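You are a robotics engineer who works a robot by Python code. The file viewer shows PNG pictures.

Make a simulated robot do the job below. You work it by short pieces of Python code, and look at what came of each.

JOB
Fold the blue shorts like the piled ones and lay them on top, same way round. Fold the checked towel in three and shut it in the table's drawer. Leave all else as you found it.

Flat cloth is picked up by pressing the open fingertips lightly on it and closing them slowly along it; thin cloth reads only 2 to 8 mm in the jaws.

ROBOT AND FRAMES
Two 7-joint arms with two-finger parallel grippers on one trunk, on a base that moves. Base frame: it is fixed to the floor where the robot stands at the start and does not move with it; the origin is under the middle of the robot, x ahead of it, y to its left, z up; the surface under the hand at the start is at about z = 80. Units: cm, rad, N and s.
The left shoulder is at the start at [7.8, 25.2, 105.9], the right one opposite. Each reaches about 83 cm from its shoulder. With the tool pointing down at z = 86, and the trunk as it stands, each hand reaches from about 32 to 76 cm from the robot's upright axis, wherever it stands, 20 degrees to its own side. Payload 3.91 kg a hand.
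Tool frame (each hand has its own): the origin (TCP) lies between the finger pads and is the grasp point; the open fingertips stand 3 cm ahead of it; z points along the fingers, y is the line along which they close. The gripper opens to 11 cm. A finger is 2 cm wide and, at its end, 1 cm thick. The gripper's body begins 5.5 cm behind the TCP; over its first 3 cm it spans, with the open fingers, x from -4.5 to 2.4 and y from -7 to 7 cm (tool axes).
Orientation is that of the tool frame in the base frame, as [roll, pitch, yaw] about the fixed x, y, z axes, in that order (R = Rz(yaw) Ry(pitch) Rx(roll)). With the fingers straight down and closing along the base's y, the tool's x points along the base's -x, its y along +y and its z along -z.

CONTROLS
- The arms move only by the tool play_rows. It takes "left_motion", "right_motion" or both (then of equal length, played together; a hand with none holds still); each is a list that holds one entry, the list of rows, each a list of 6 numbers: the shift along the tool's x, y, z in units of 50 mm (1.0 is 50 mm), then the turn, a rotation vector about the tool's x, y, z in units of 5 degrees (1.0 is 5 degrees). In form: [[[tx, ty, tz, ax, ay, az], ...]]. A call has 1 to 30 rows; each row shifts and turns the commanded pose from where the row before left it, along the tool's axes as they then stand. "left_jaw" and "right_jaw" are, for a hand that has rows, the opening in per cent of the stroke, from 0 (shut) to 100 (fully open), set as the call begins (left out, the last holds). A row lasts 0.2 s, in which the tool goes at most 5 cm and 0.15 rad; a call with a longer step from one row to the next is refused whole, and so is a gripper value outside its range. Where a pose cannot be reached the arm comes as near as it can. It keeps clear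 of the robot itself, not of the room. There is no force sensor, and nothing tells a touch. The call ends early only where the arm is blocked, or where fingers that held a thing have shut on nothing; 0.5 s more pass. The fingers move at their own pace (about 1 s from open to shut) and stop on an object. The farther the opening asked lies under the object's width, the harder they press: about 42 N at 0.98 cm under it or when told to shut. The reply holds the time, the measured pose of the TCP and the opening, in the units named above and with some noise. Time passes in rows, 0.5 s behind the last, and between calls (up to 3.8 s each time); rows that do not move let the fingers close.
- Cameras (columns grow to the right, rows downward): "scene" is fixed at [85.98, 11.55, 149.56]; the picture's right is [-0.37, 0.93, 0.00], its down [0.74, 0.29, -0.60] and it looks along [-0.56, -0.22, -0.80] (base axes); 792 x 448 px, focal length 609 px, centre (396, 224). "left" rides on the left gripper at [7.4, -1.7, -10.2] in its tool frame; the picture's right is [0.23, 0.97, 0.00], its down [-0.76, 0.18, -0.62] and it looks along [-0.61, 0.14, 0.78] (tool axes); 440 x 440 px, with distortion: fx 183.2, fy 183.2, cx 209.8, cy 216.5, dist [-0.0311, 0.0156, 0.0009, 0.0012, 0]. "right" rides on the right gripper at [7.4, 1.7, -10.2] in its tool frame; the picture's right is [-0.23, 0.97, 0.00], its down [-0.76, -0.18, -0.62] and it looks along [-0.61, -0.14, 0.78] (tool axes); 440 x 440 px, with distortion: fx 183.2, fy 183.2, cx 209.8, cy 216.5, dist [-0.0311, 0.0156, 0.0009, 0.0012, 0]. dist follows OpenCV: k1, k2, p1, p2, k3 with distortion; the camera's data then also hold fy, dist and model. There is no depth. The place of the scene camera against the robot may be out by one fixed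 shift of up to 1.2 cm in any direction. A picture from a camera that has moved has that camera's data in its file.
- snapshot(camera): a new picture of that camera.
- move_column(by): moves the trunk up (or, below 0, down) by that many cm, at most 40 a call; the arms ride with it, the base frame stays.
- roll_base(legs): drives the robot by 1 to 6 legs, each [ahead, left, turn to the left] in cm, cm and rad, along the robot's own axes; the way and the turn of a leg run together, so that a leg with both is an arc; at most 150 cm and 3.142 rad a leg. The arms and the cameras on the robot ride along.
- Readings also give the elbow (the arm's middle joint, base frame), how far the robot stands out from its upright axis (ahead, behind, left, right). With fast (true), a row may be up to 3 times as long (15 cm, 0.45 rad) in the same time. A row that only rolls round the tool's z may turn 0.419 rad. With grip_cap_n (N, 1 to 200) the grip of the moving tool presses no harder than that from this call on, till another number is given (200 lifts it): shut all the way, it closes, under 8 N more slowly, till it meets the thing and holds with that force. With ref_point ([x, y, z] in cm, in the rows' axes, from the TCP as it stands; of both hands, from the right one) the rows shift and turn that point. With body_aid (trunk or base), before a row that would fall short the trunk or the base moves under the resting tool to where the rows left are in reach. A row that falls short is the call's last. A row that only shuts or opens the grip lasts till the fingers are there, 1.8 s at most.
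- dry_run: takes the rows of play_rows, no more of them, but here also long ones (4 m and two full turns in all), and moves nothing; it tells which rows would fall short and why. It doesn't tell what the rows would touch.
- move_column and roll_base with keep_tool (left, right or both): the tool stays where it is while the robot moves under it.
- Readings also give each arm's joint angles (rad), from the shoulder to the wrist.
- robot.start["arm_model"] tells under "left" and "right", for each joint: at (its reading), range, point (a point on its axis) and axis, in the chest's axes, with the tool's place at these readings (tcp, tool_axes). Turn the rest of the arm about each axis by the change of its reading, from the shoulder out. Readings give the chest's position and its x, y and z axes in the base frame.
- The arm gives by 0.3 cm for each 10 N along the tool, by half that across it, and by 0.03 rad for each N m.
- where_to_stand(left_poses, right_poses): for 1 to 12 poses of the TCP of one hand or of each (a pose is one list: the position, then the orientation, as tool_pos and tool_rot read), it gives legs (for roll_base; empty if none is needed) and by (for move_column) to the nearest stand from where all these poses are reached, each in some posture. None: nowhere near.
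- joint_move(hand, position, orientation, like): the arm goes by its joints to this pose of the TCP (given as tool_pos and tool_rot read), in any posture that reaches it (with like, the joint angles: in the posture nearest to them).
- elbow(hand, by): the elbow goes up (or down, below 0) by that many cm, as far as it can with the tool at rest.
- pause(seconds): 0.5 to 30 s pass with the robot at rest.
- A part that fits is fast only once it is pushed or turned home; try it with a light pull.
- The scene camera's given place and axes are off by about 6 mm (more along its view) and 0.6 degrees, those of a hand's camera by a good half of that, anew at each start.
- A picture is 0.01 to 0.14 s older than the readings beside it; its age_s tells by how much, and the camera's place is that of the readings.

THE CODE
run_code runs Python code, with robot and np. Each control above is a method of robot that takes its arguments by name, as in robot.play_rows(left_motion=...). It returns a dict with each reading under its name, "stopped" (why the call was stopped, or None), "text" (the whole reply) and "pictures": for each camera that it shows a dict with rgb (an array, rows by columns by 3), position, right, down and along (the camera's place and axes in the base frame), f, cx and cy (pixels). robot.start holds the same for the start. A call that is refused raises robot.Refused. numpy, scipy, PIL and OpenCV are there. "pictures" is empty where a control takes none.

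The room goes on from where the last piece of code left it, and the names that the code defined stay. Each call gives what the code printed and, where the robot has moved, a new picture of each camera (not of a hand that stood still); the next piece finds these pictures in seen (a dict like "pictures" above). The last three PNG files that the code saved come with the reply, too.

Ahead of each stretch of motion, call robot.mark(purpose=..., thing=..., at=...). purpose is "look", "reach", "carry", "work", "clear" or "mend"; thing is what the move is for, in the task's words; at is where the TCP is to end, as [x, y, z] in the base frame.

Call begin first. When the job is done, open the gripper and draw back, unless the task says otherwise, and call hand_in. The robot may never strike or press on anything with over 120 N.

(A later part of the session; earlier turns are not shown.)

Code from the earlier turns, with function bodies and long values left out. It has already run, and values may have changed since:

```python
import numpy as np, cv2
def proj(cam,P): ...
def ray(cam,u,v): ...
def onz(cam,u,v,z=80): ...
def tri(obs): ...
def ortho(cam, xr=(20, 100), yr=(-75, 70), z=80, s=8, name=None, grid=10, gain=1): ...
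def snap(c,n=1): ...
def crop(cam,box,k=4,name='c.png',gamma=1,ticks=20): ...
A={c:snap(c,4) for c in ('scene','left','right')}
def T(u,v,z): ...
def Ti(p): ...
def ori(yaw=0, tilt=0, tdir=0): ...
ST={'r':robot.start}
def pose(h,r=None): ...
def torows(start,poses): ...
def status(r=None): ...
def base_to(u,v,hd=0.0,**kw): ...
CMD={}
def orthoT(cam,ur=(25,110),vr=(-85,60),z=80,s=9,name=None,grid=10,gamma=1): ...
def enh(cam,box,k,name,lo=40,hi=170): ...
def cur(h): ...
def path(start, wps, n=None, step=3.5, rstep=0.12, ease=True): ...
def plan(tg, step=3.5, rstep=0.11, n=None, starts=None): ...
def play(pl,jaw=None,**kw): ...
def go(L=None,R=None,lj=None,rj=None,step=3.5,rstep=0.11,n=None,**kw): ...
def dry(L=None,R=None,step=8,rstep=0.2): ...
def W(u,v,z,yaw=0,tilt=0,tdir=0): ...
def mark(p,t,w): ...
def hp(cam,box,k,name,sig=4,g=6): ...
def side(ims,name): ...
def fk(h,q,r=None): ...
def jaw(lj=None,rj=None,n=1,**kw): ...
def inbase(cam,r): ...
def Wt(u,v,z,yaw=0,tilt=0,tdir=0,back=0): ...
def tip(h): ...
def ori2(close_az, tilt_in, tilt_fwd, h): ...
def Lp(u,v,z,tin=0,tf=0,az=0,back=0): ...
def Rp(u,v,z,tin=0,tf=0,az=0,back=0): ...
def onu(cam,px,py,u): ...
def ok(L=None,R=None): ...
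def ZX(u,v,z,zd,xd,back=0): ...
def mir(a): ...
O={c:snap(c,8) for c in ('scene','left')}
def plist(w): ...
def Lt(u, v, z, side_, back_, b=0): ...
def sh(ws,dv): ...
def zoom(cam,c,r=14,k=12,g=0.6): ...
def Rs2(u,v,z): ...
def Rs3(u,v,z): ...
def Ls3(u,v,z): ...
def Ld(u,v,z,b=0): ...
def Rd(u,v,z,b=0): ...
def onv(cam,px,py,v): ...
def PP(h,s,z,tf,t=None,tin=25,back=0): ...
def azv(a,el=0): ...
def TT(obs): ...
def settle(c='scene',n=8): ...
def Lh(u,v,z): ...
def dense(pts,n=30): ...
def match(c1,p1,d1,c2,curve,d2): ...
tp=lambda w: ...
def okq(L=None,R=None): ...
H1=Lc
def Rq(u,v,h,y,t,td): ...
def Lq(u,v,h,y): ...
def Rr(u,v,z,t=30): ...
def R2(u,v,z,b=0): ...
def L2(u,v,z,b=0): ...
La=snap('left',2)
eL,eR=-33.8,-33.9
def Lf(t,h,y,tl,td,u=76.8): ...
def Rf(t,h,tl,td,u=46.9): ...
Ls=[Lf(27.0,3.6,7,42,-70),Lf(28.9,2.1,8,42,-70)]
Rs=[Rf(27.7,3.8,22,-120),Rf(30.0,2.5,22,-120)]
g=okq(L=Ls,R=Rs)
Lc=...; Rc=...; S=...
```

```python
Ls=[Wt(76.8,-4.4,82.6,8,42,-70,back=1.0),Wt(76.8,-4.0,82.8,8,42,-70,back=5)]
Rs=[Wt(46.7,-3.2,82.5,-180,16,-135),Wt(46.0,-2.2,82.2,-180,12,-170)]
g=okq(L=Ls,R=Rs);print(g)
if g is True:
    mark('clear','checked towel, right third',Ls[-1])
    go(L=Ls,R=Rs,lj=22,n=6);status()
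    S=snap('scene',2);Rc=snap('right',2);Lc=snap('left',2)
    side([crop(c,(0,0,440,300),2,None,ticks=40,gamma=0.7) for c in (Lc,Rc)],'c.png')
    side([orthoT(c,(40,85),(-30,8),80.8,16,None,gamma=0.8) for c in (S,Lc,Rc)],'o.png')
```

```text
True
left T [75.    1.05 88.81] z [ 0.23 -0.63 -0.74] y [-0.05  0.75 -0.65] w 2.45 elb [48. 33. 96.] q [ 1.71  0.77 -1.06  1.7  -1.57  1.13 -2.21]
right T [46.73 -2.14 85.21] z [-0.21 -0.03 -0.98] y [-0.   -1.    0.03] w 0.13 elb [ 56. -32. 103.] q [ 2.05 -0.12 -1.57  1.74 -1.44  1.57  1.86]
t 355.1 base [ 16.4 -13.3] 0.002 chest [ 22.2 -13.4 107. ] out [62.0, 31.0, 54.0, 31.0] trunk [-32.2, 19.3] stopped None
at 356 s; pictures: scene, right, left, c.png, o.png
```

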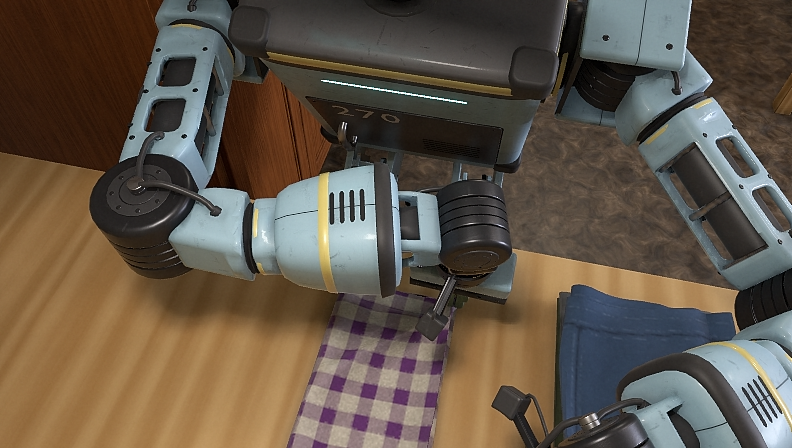

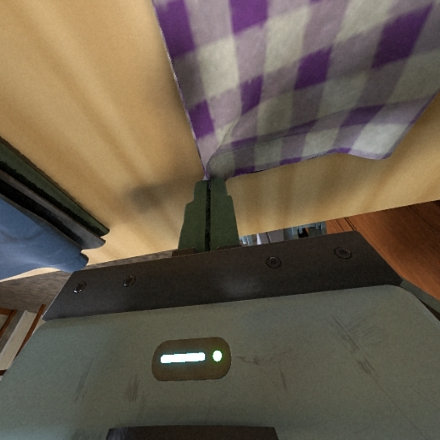

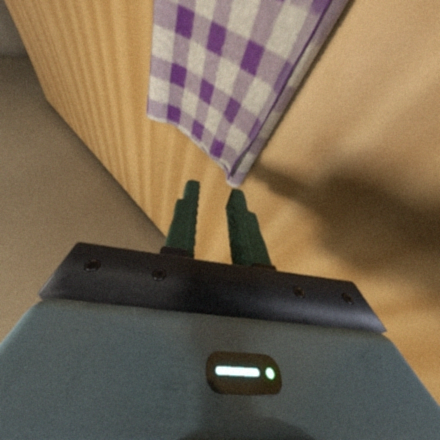

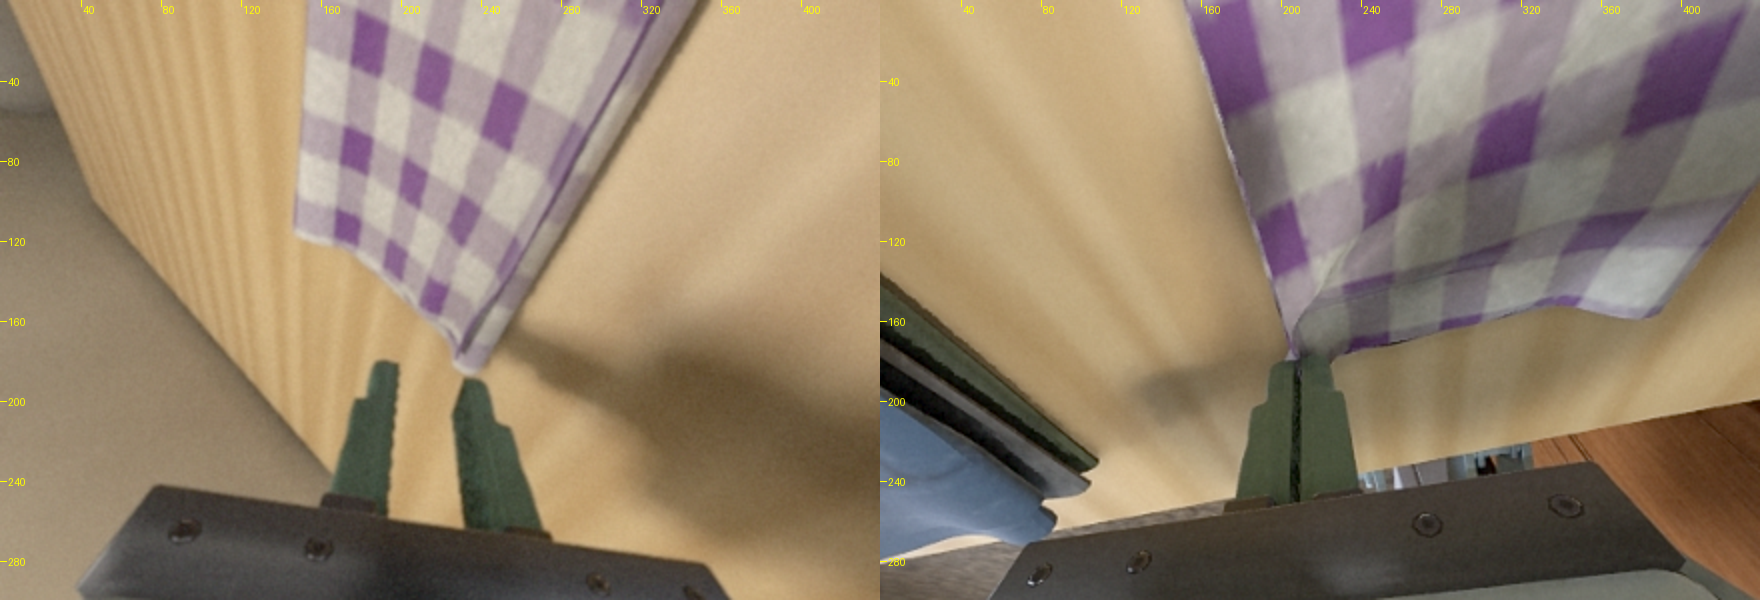

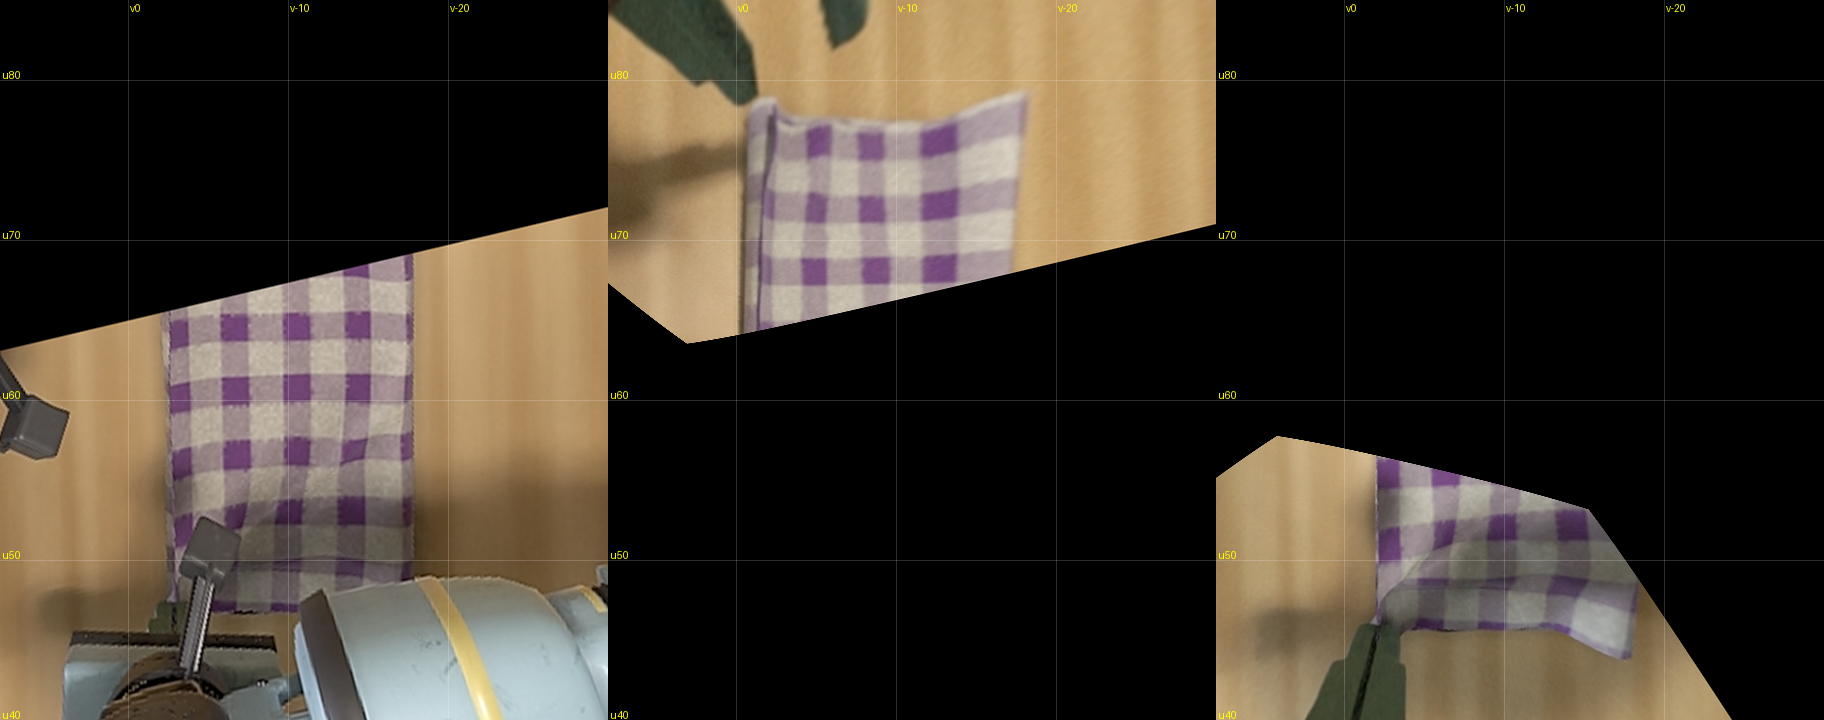

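```python
side([crop(H1,(335,0,440,75),8,None),crop(A['left'],(320,0,425,75),8,None,gamma=0.7)],'c.png')
print(TT([(A['left'],344,21),(O['left'],352,216),(H1,368,12)]),TT([(A['left'],405,24),(O['left'],376,247),(H1,429,43)]))
print([Ti(onz(H1,*p,80.3)).round(1) for p in [(330,15),(400,51),(435,68)]])
def Lg(u,v,z,tf,ts,back=0):
    zd=np.array([np.sin(np.radians(tf)),0,-np.cos(np.radians(tf))]);zd=zd*np.cos(np.radians(ts))+np.array([0,-1,0])*np.sin(np.radians(ts))
    return ZX(u,v,z,zd,(0,-1,0),back)
for tf,ts in [(30,0),(30,20),(30,35),(45,20),(45,35),(25,30)]:
    ws=[Wt(62,10,96,35,30,-60),Wt(40,27,94,80,25,-50),Lg(32.3,29,71.5,tf,ts,9),Lg(32.3,29,71.5,tf,ts),Lg(20,29,71.5,tf,ts),Lg(5,29,71.5,tf,ts)]
    print(tf,ts,okq(L=ws))
```

```text
(array([31.5, 24.4, 72.3]), [0.16, 0.14, 0.28]) (array([31.8, 33.4, 73.5]), [0.19, 0.35, 0.25])
[array([35.1, 17.4, 80.3]), array([35. , 25.7, 80.3]), array([35. , 30.3, 80.3])]
30 0 28 left hand would fall short: row 14, 15, 16, 17, 18, 19, 20, 21, 22, 23, 24, 25, 26, 27, 28 (row 14: joint 4 at its end (1 is at the shoulder); short by 2.4 cm and 0.05
30 20 28 left hand would fall short: row 15, 16, 17, 18, 19, 20, 21, 22, 23, 24, 25, 26, 27, 28 (row 15: joint 4 at its end (1 is at the shoulder); short by 8.0 cm and 0.07 rad
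30 35 28 left hand would fall short: row 28 (row 28: joint 6, 7 at its end (1 is at the shoulder); short by 0.8 cm and 0.0 rad; another posture of the arm reaches the last pose
45 20 28 left hand would fall short: row 13, 14, 15, 16, 17, 18, 19, 20, 21, 22, 23, 24, 25, 26, 27, 28 (row 13: joint 4 at its end (1 is at the shoulder); short by 1.9 cm and 
45 35 28 left hand would fall short: row 26, 27, 28 (row 26: joint 6, 7 at its end (1 is at the shoulder); short by 3.6 cm and 0.0 rad; another posture of the arm reaches the l
25 30 True
at 356 s; pictures: scene, c.png
```

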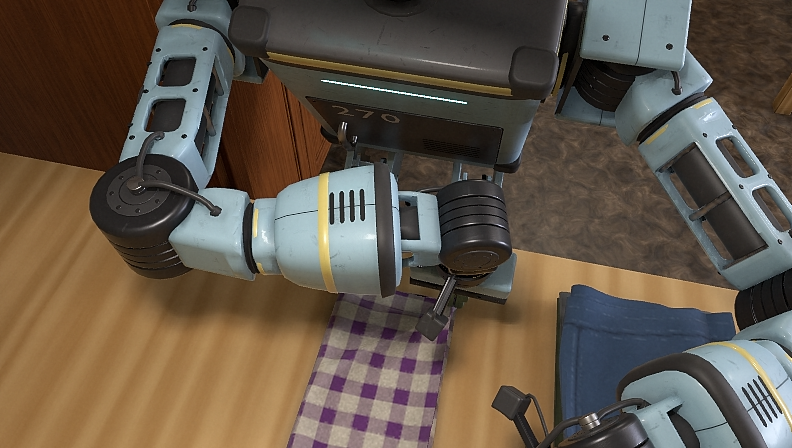

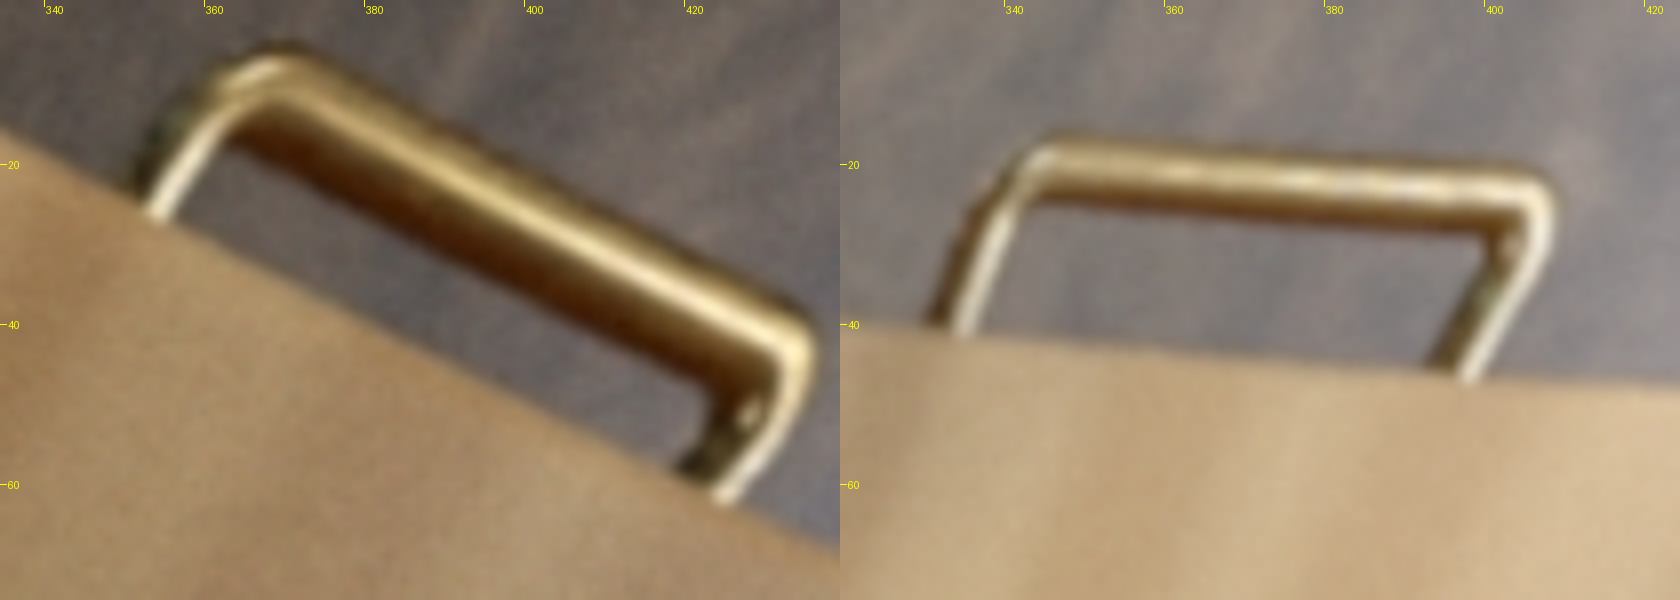

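```python
def Lb(ub,tf,ts,back=0,vb=29.0,zb=72.8,deep=1.6):
    zd=np.array([np.sin(np.radians(tf)),0,-np.cos(np.radians(tf))])*np.cos(np.radians(ts))+np.array([0,-1,0])*np.sin(np.radians(ts))
    return ZX(ub,vb,zb,zd,(0,-1,0),back-deep)
def corners(w,op=4):
    p,R=w;return np.array([Ti(p+R@np.array([x,y,z])) for x in(-4.5,2.4) for y in(-7,7) for z in(-5.5,-8.5)])
for tf,ts in [(42,30),(45,30),(42,26)]:
    ws=[Wt(64,9,96,35,35,-65),Wt(42,27,95,75,30,-55),Lb(31.6,tf,ts,11),Lb(31.6,tf,ts,6),Lb(31.6,tf,ts),Lb(24,34,ts),Lb(16,25,ts),Lb(5,22,ts)]
    c=corners(ws[4]);print(tf,ts,okq(L=ws),c[np.argsort(-c[:,0])[:2]].round(1))
```

```text
42 30 True [[34.3 36.3 80.3]
 [32.6 37.8 82.2]]
45 30 True [[33.9 36.3 80.4]
 [32.1 37.8 82.2]]
42 26 True [[34.  36.1 80.6]
 [32.2 37.4 82.6]]
at 356 s; pictures: scene
```

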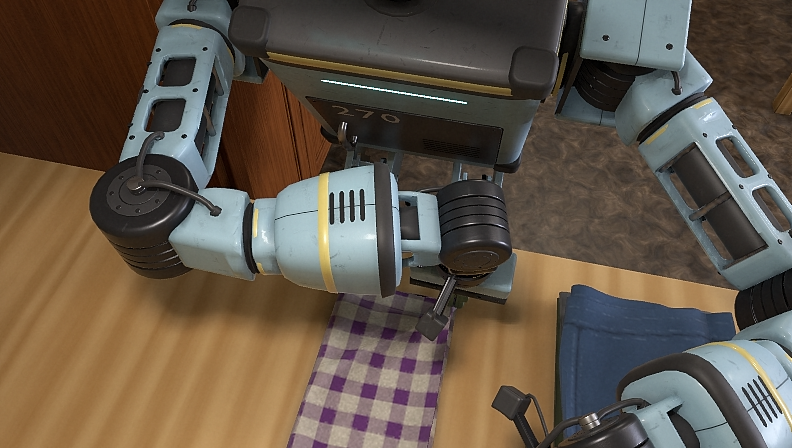

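```python
mark('clear','checked towel',R2(47,-3,86))
go(R=[Wt(46.0,-2.0,82.6,-180,12,-170),Wt(46.0,-1.6,85.5,-180,12,180)],L=[Wt(74,1,89,12,40,-70),Wt(71,4,92.5,20,38,-68)],rj=25,lj=40,n=4)
ws=[Wt(62,11,96,40,35,-65),Wt(42,27,95,75,30,-55),Lb(31.6,44,29,11),Lb(31.6,44,29,7)]
g=okq(L=ws);print(g)
if g is True:
    mark('reach','drawer handle',Lb(31.6,44,29))
    go(L=ws);status()
    S=snap('scene',2);Rc=snap('right',2);Lc=snap('left',3)
    crop(Lc,(0,0,440,320),2.8,'c.png',ticks=40,gamma=0.6)
    orthoT(S,(30,85),(-30,45),80.8,14,'o.png',gamma=0.8)
    print([proj(Lc,T(31.6,v,72.8)).round(0) for v in (24.3,29,33.7)])
```

```text
True
left T [26.52 33.04 78.08] z [ 0.6  -0.49 -0.63] y [-0.72  0.   -0.69] w 4.36 elb [-3. 17. 86.] q [-0.38  0.07  1.31  2.16 -1.3   1.68 -2.52]
right T [46.66 -1.61 88.52] z [-0.21 -0.   -0.98] y [-0. -1.  0.] w 2.72 elb [ 56. -32. 105.] q [ 2.11 -0.12 -1.51  1.75 -1.39  1.58  1.87]
t 362.4 base [ 16.4 -13.3] 0.002 chest [ 22.2 -13.3 106.9] out [47.0, 31.0, 62.0, 31.0] trunk [-32.2, 19.3] stopped None
[array([219., 117.]), array([210., 163.]), array([201., 206.])]
at 362 s; pictures: scene, right, left, c.png, o.png
```

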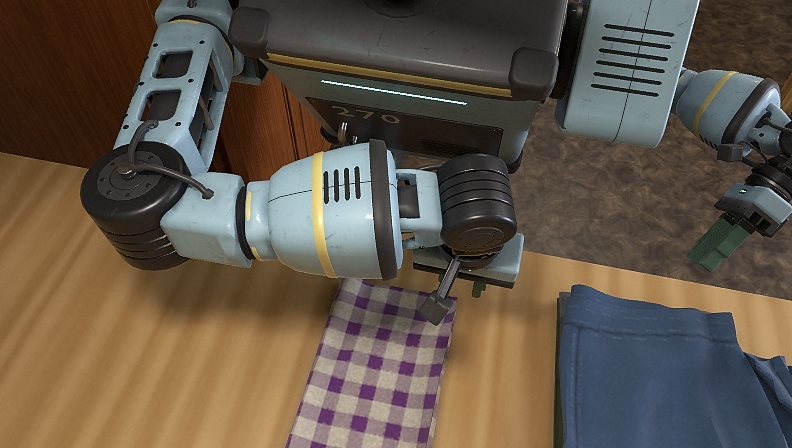

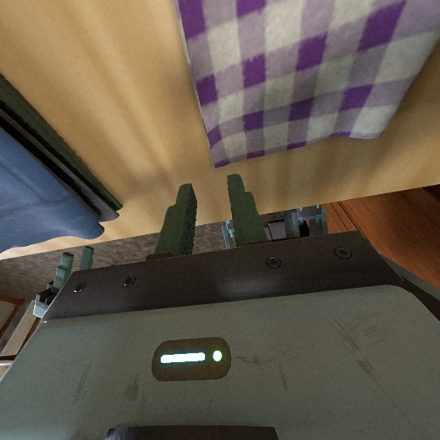

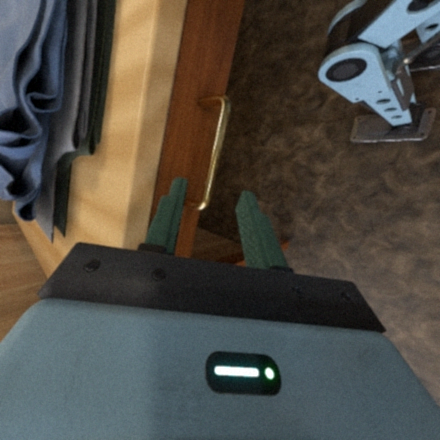

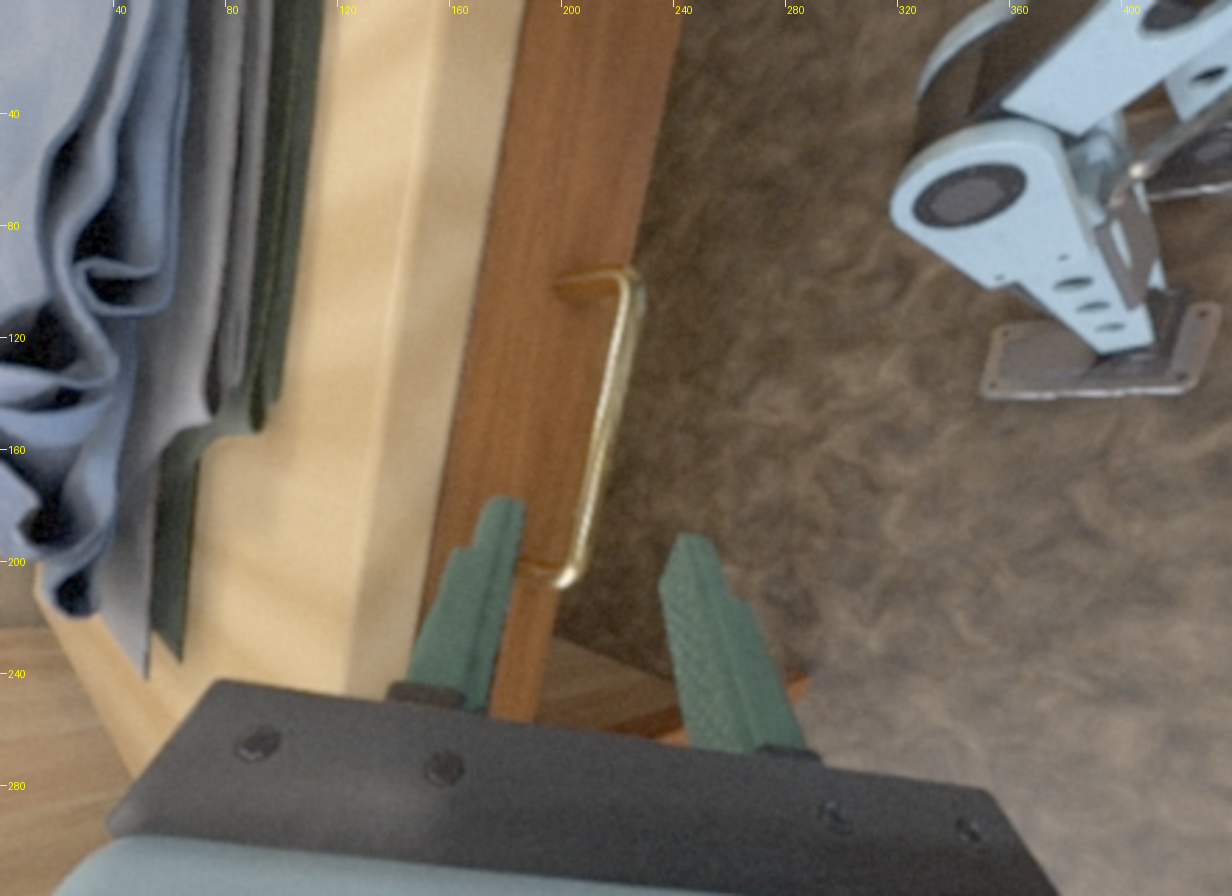

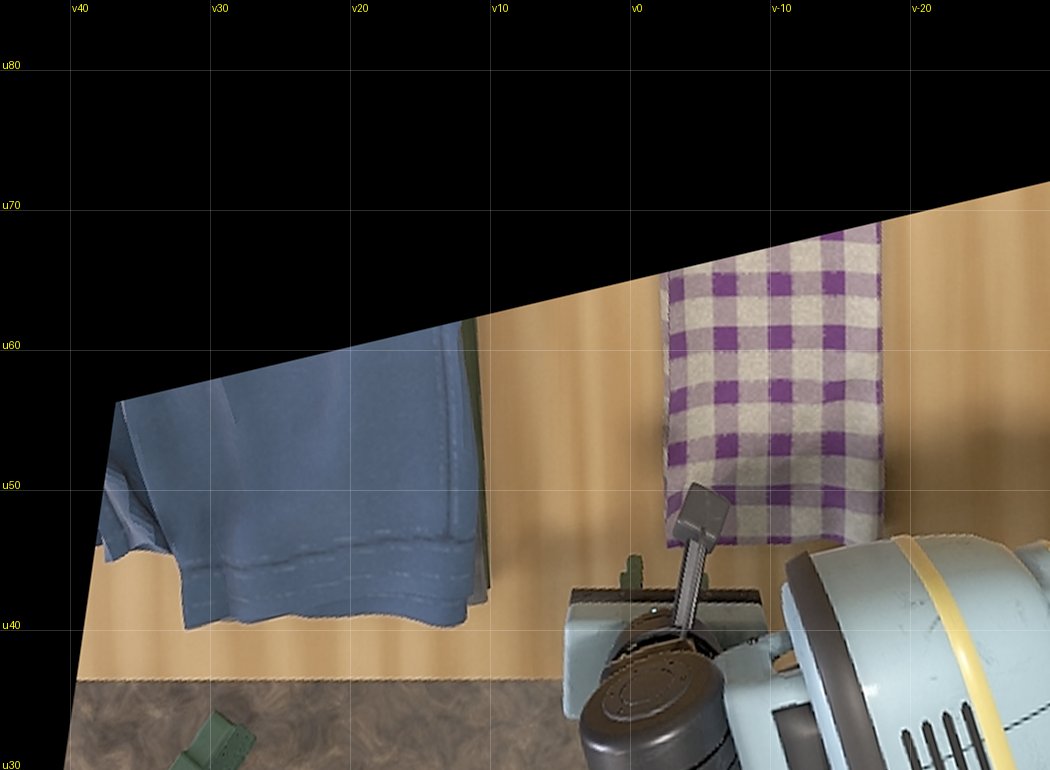

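```python
H2=Lc
for a,b,c,d in [((344,21),(352,216),(368,12),(225,99)),((405,24),(376,247),(429,43),(203,205))]:
    print(TT([(A['left'],*a),(O['left'],*b),(H1,*c),(H2,*d)]),TT([(H1,*c),(H2,*d)]),TT([(A['left'],*a),(H2,*d)]))
for u in (31,31.6,32.2): print(u,[Ti(onu(H2,*p,u)).round(1) for p in [(225,99),(214,153),(203,205)]])
for u in (35.3,36):
  print(u,'posts',[Ti(onu(H2,*p,u)).round(1) for p in [(199,101),(184,201)]],'front top/bottom',[Ti(onu(H2,*p,u)).round(1) for p in [(171,100),(227,90),(187,2),(243,5)]],'table edge',Ti(onu(H2,141,100,u)).round(1))
crop(H2,(150,70,270,230),6,'c.png',gamma=0.6)
```

```text
(array([31.6, 23.5, 73.3]), [0.29, 0.37, 0.55, 0.89]) (array([31.2, 23.5, 73.5]), [0.67, 0.67]) (array([31.4, 23.2, 73.3]), [0.59, 0.59])
(array([31.6, 33.7, 73. ]), [0.16, 0.46, 0.2, 0.35]) (array([31.3, 33.6, 72.9]), [0.1, 0.1]) (array([31.4, 33.7, 73. ]), [0.23, 0.23])
31 [array([34. , 18.1, 73.1]), array([34.8, 23.2, 73.2]), array([35.5, 28.6, 73.3])]
31.6 [array([34.5, 17.5, 72.4]), array([35.3, 23. , 72.4]), array([36.1, 28.6, 72.5])]
32.2 [array([35. , 17. , 71.6]), array([35.9, 22.7, 71.6]), array([36.8, 28.6, 71.8])]
35.3 posts [array([38.1, 16.7, 72.3]), array([39.8, 28.3, 71.8])] front top/bottom [array([38.4, 18.5, 76.1]), array([37.6, 13.1, 67.6]), array([37.1, 10. , 76.1]), array([36.2,  3.5, 67.8])] table edge [38.6 19.9 79.2]
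36 posts [array([38.8, 16.2, 71.6]), array([40.5, 28.3, 71.1])] front top/bottom [array([39. , 18. , 75.6]), array([38.2, 12.5, 66.7]), array([37.7,  9.2, 75.6]), array([36.7,  2.4, 66.9])] table edge [39.3 19.5 78.8]
at 362 s; pictures: c.png
```

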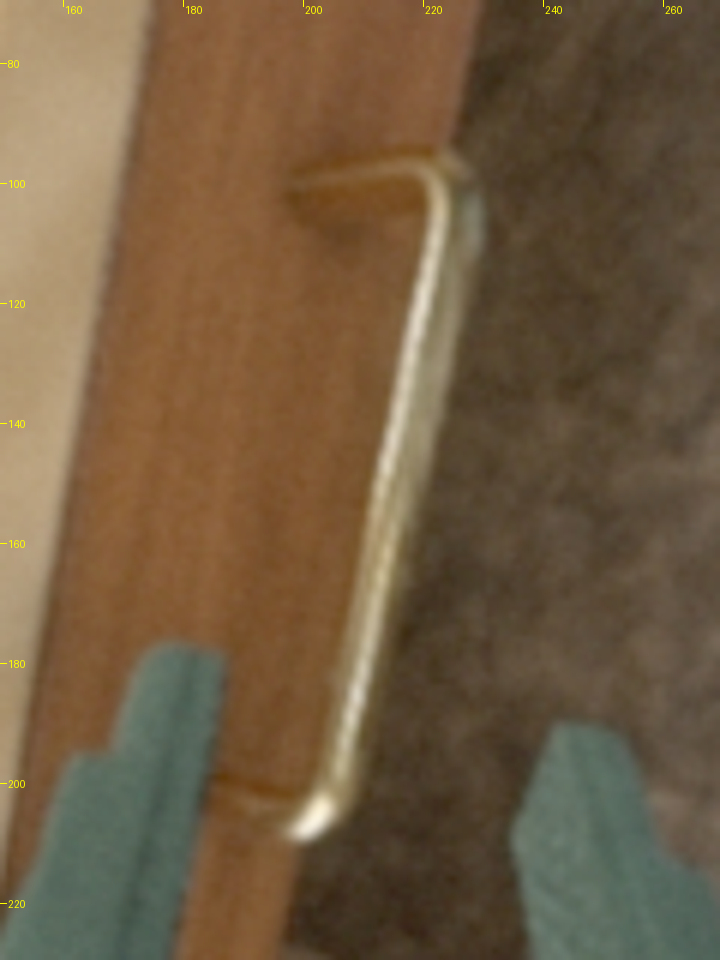

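```python
def Lb2(ub,tf=44,back=0): return Lb(ub,tf,29,back,vb=28.7,zb=73.15,deep=1.5)
go(L=[Lb2(31.3,44,2.5),Lb2(31.3)],lj=28,step=2)
print(tip('left'))
La=snap('left',2)
jaw(lj=0,grip_cap_n=30)
Lc=snap('left',2);print(tip('left'),Ti(CMD['left'][0]+3*CMD['left'][1][:,2]))
side([crop(c,(130,90,300,260),5,None,gamma=0.6) for c in (La,Lc)],'c.png')
```

```text
[32.25876549 27.9633741  72.24911718]
t 365.5 widths 0.97 2.72 z 74.14 88.51
[32.28531397 27.94984802 72.24074456] [32.21134285 27.97278557 72.20627685]
at 365 s; pictures: scene, left, c.png
```

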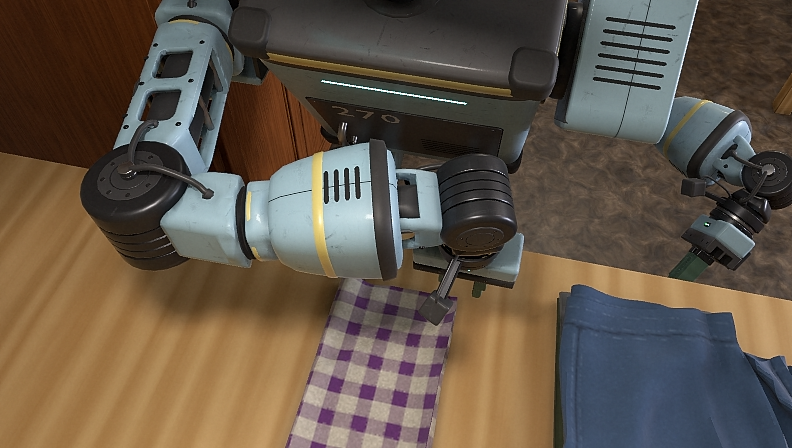

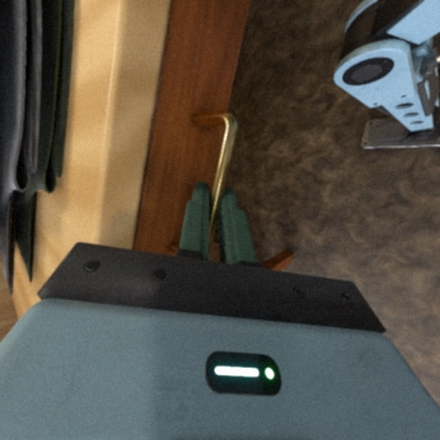

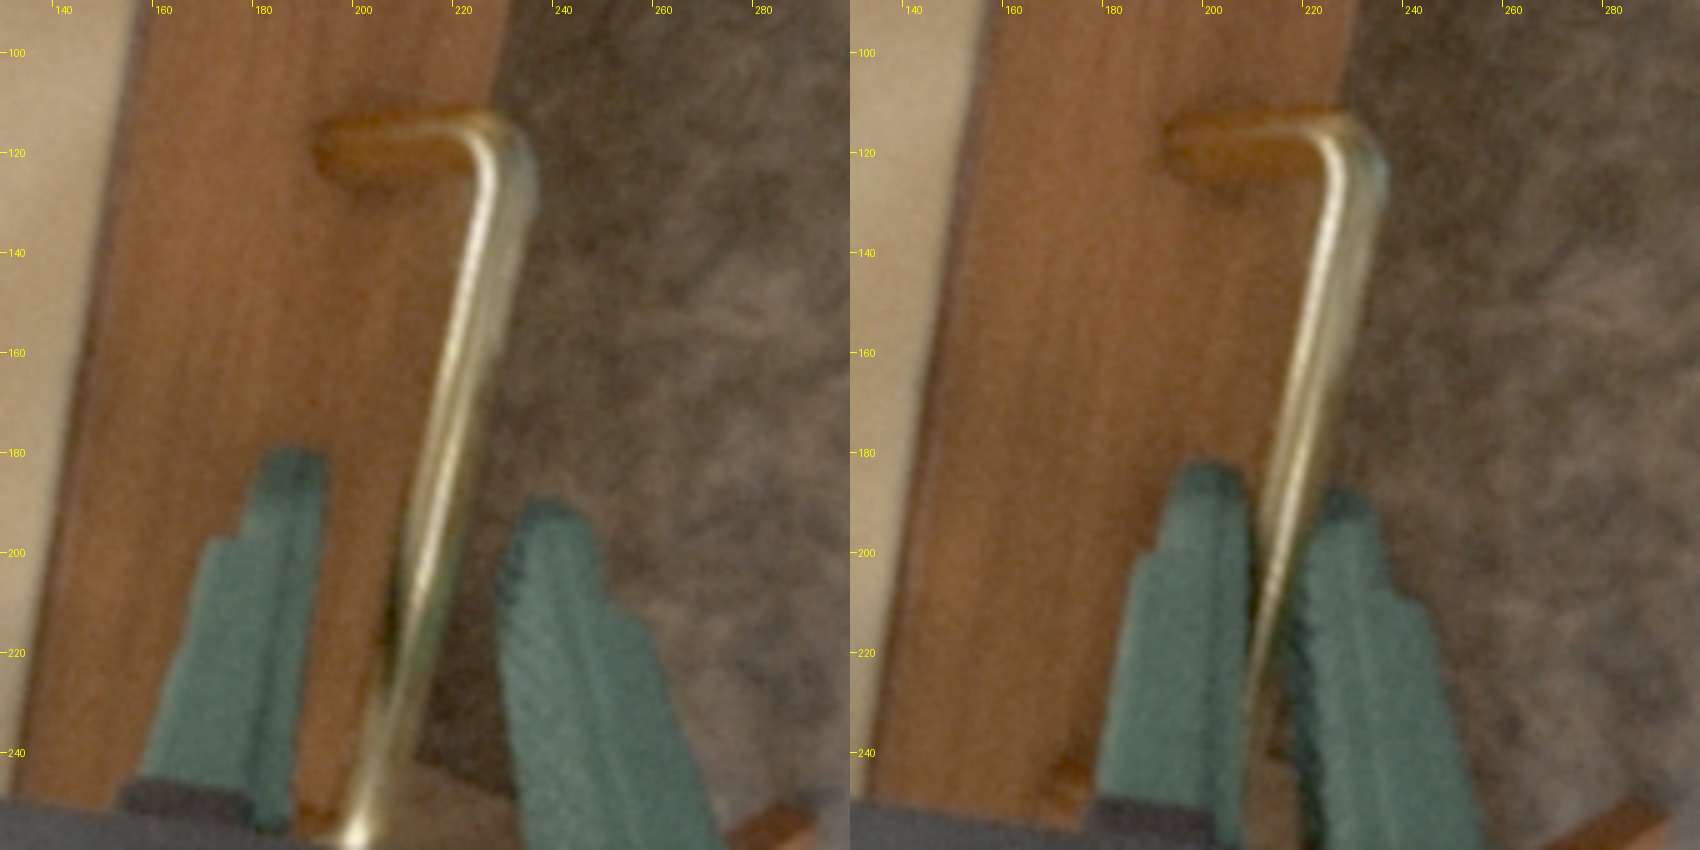

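```python
for tf in (44,35,25): print(tf,okq(L=[Lb2(27.3),Lb2(16,(44+tf)/2),Lb2(4,tf)]))
mark('work','drawer',Lb2(6))
go(L=[Lb2(27.3)],n=4);status()
Lc=snap('left',2);crop(Lc,(0,0,440,320),2.5,'c.png',ticks=40,gamma=0.6)
```

```text
44 9 left hand would fall short: row 6, 7, 8, 9 (row 6: the arm would meet the robot's body; short by 2.0 cm and 0.0 rad; another posture of the arm reaches the last pose; w
35 9 left hand would fall short: row 7, 8, 9 (row 7: the arm would meet the robot's body; short by 1.7 cm and 0.017 rad; another posture of the arm reaches the last pose; wi
25 True
left off by [ 0.26 -0.03  0.07] 0.006
left T [26.65 29.4  74.16] z [ 0.61 -0.48 -0.63] y [-0.72  0.   -0.69] w 0.97 elb [-2. 13. 85.] q [-0.37 -0.04  1.2   2.21 -1.41  1.62 -2.61]
right T [46.7  -1.61 88.5 ] z [-0.21 -0.   -0.98] y [-0. -1.  0.] w 2.72 elb [ 56. -32. 105.] q [ 2.11 -0.12 -1.51  1.75 -1.39  1.58  1.87]
t 366.7 base [ 16.4 -13.3] 0.002 chest [ 22.2 -13.3 106.9] out [47.0, 31.0, 58.0, 31.0] trunk [-32.2, 19.3] stopped None
at 367 s; pictures: scene, left, c.png
```

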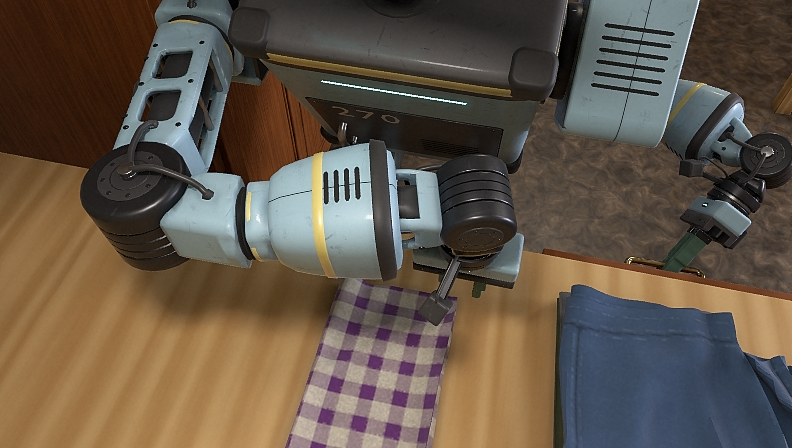

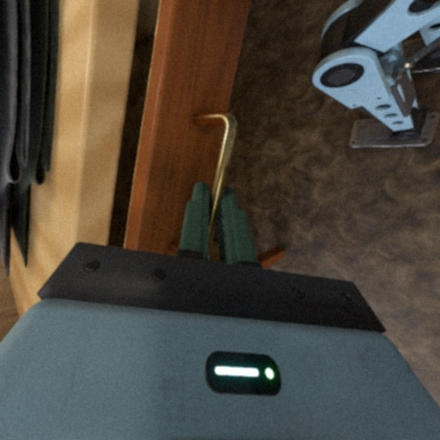

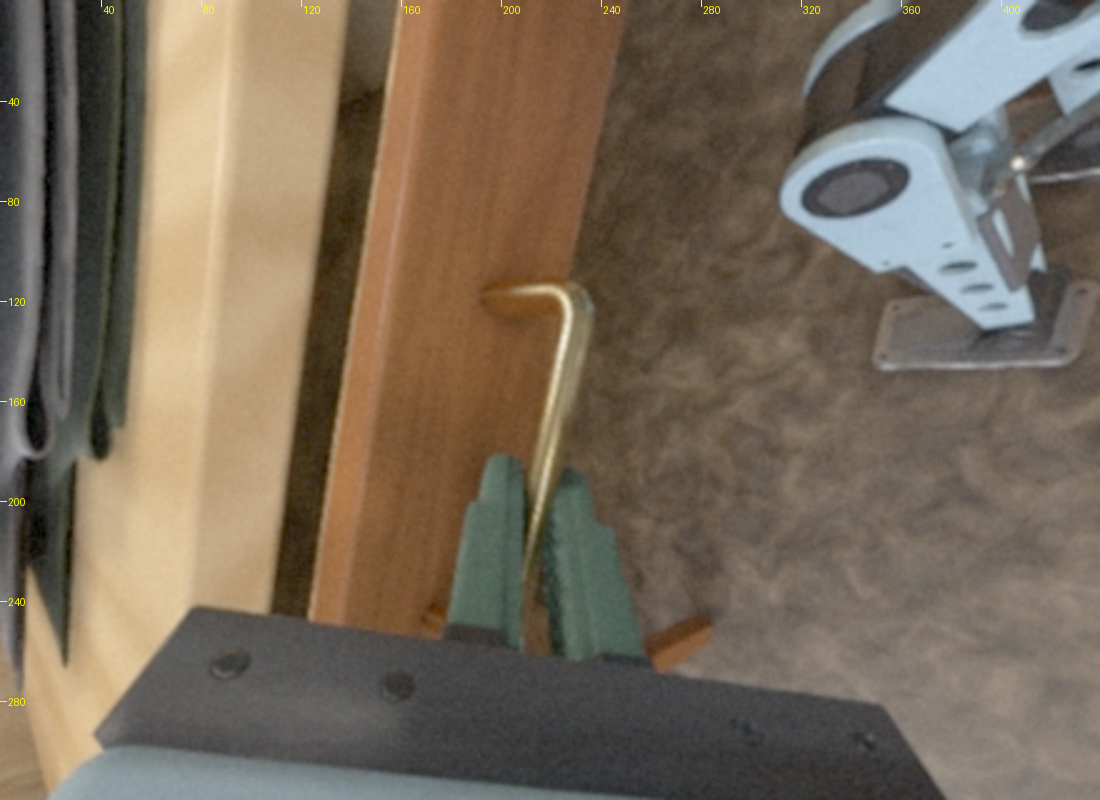

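```python
ws=[Lb2(21,35),Lb2(14.3,27)]
g=okq(L=ws+[Lb2(5,22)]);print(g)
if g is True:
    go(L=ws,step=2.2);status()
    S=snap('scene',2);Lc=snap('left',2);crop(Lc,(0,0,440,320),2.5,'c.png',ticks=40,gamma=0.6)
    crop(S,(460,80,792,330),4,'d.png',gamma=0.7)
```

```text
True
left off by [ 0.23 -0.    0.17] 0.011
left T [13.94 29.43 74.49] z [ 0.4  -0.48 -0.78] y [-0.89  0.   -0.46] w 0.97 elb [-7. 11. 94.] q [-0.65 -0.11  1.25  2.14 -1.42  1.71 -2.72]
right T [46.7  -1.64 88.51] z [-0.21 -0.   -0.98] y [-0. -1.  0.] w 2.72 elb [ 56. -32. 105.] q [ 2.1  -0.12 -1.51  1.75 -1.39  1.58  1.87]
t 368.5 base [ 16.4 -13.3] 0.002 chest [ 22.2 -13.4 107. ] out [47.0, 31.0, 58.0, 31.0] trunk [-32.2, 19.3] stopped None
at 368 s; pictures: scene, left, c.png, d.png
```

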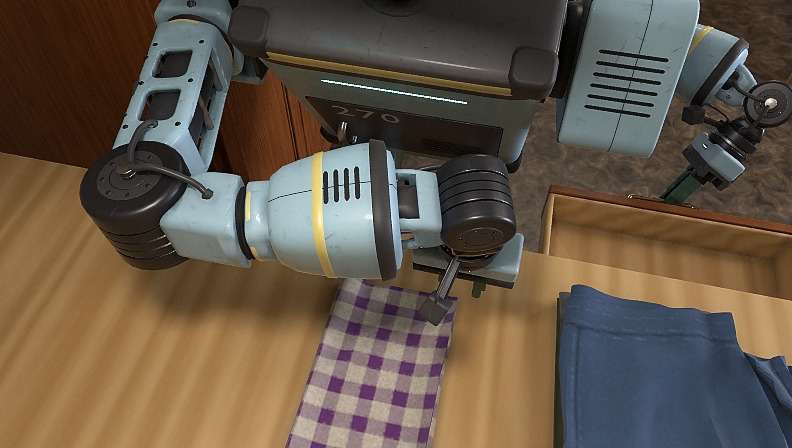

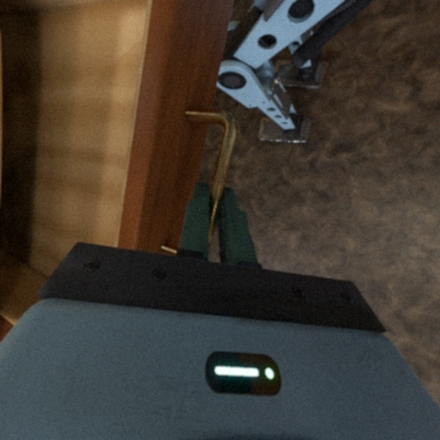

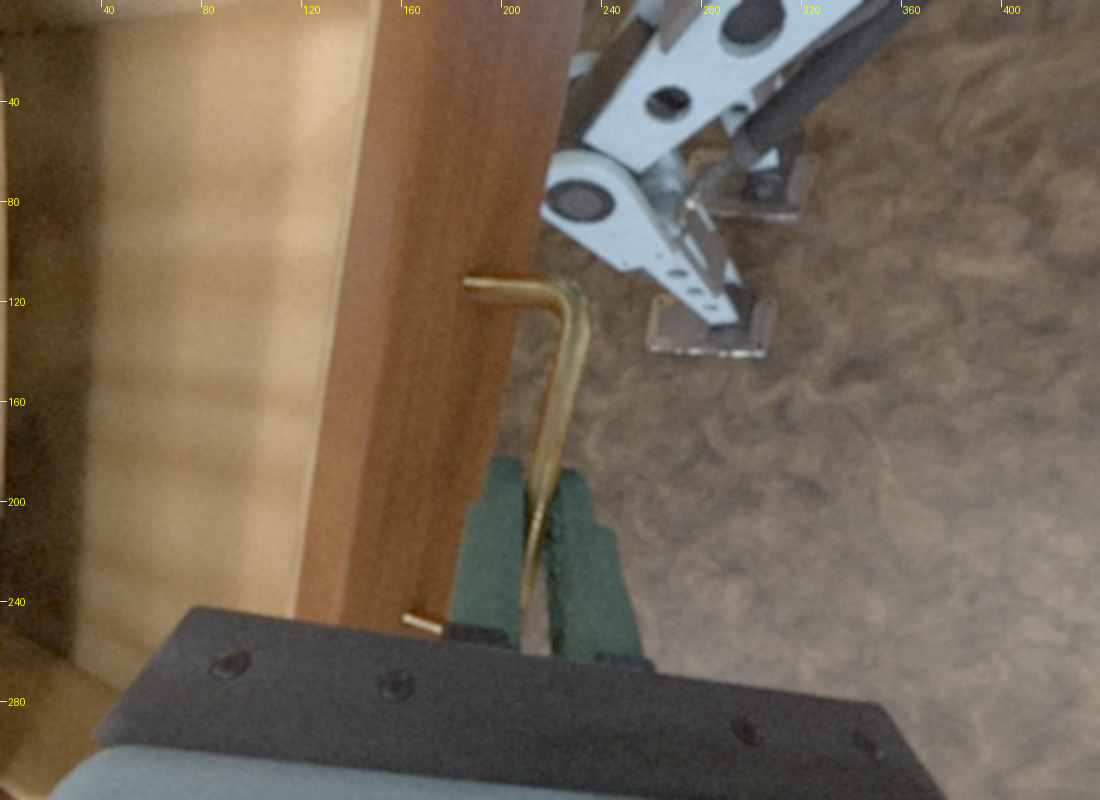

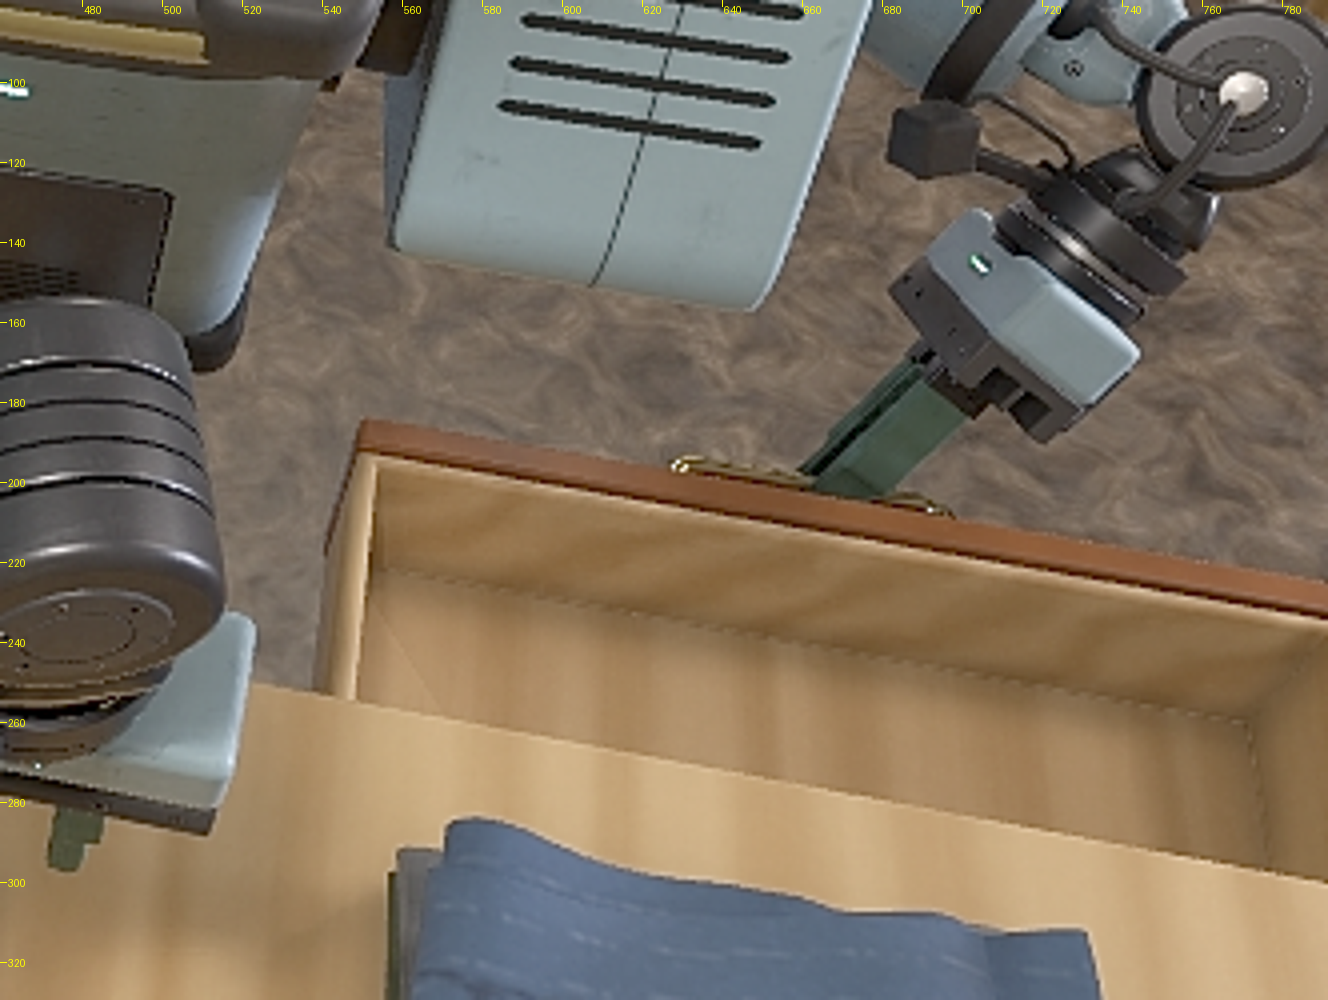

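```python
ub=14.3
for k in range(5):
    ub-=1.6;w=Lb2(ub,27-0.8*(k+1))
    go(L=[w],n=1)
    e=Ti(pose('left')[0]-w[0]);print(round(ub,1),e.round(2),ST['r']['left_width'],ST['r']['stopped'])
    if e[0]>0.55 or ST['r']['stopped']: break
status()
S=snap('scene',3);Lc=snap('left',2);crop(Lc,(0,0,440,320),2.5,'c.png',ticks=40,gamma=0.6)
crop(S,(460,80,792,330),4,'d.png',gamma=0.7)
```

```text
left off by [ 0.18 -0.    0.21] 0.014
12.7 [ 0.18 -0.    0.21] 0.97 None
left off by [0.17 0.01 0.2 ] 0.009
11.1 [0.17 0.01 0.2 ] 0.97 None
left off by [0.21 0.01 0.21] 0.01
9.5 [0.21 0.01 0.21] 0.97 None
left off by [0.2  0.   0.21] 0.014
7.9 [0.2  0.   0.21] 0.97 None
left off by [0.19 0.01 0.23] 0.009
6.3 [0.19 0.01 0.23] 0.97 None
left T [ 5.98 29.43 74.59] z [ 0.35 -0.48 -0.8 ] y [-0.92  0.   -0.4 ] w 0.97 elb [-9. 10. 98.] q [-0.79 -0.14  1.24  2.   -1.4   1.71 -2.92]
right T [46.71 -1.64 88.5 ] z [-0.21 -0.   -0.98] y [-0. -1.  0.] w 2.72 elb [ 56. -32. 105.] q [ 2.11 -0.12 -1.51  1.75 -1.39  1.58  1.87]
t 371.5 base [ 16.4 -13.3] 0.002 chest [ 22.2 -13.4 106.9] out [47.0, 32.0, 57.0, 31.0] trunk [-32.2, 19.3] stopped None
at 371 s; pictures: scene, left, c.png, d.png
```

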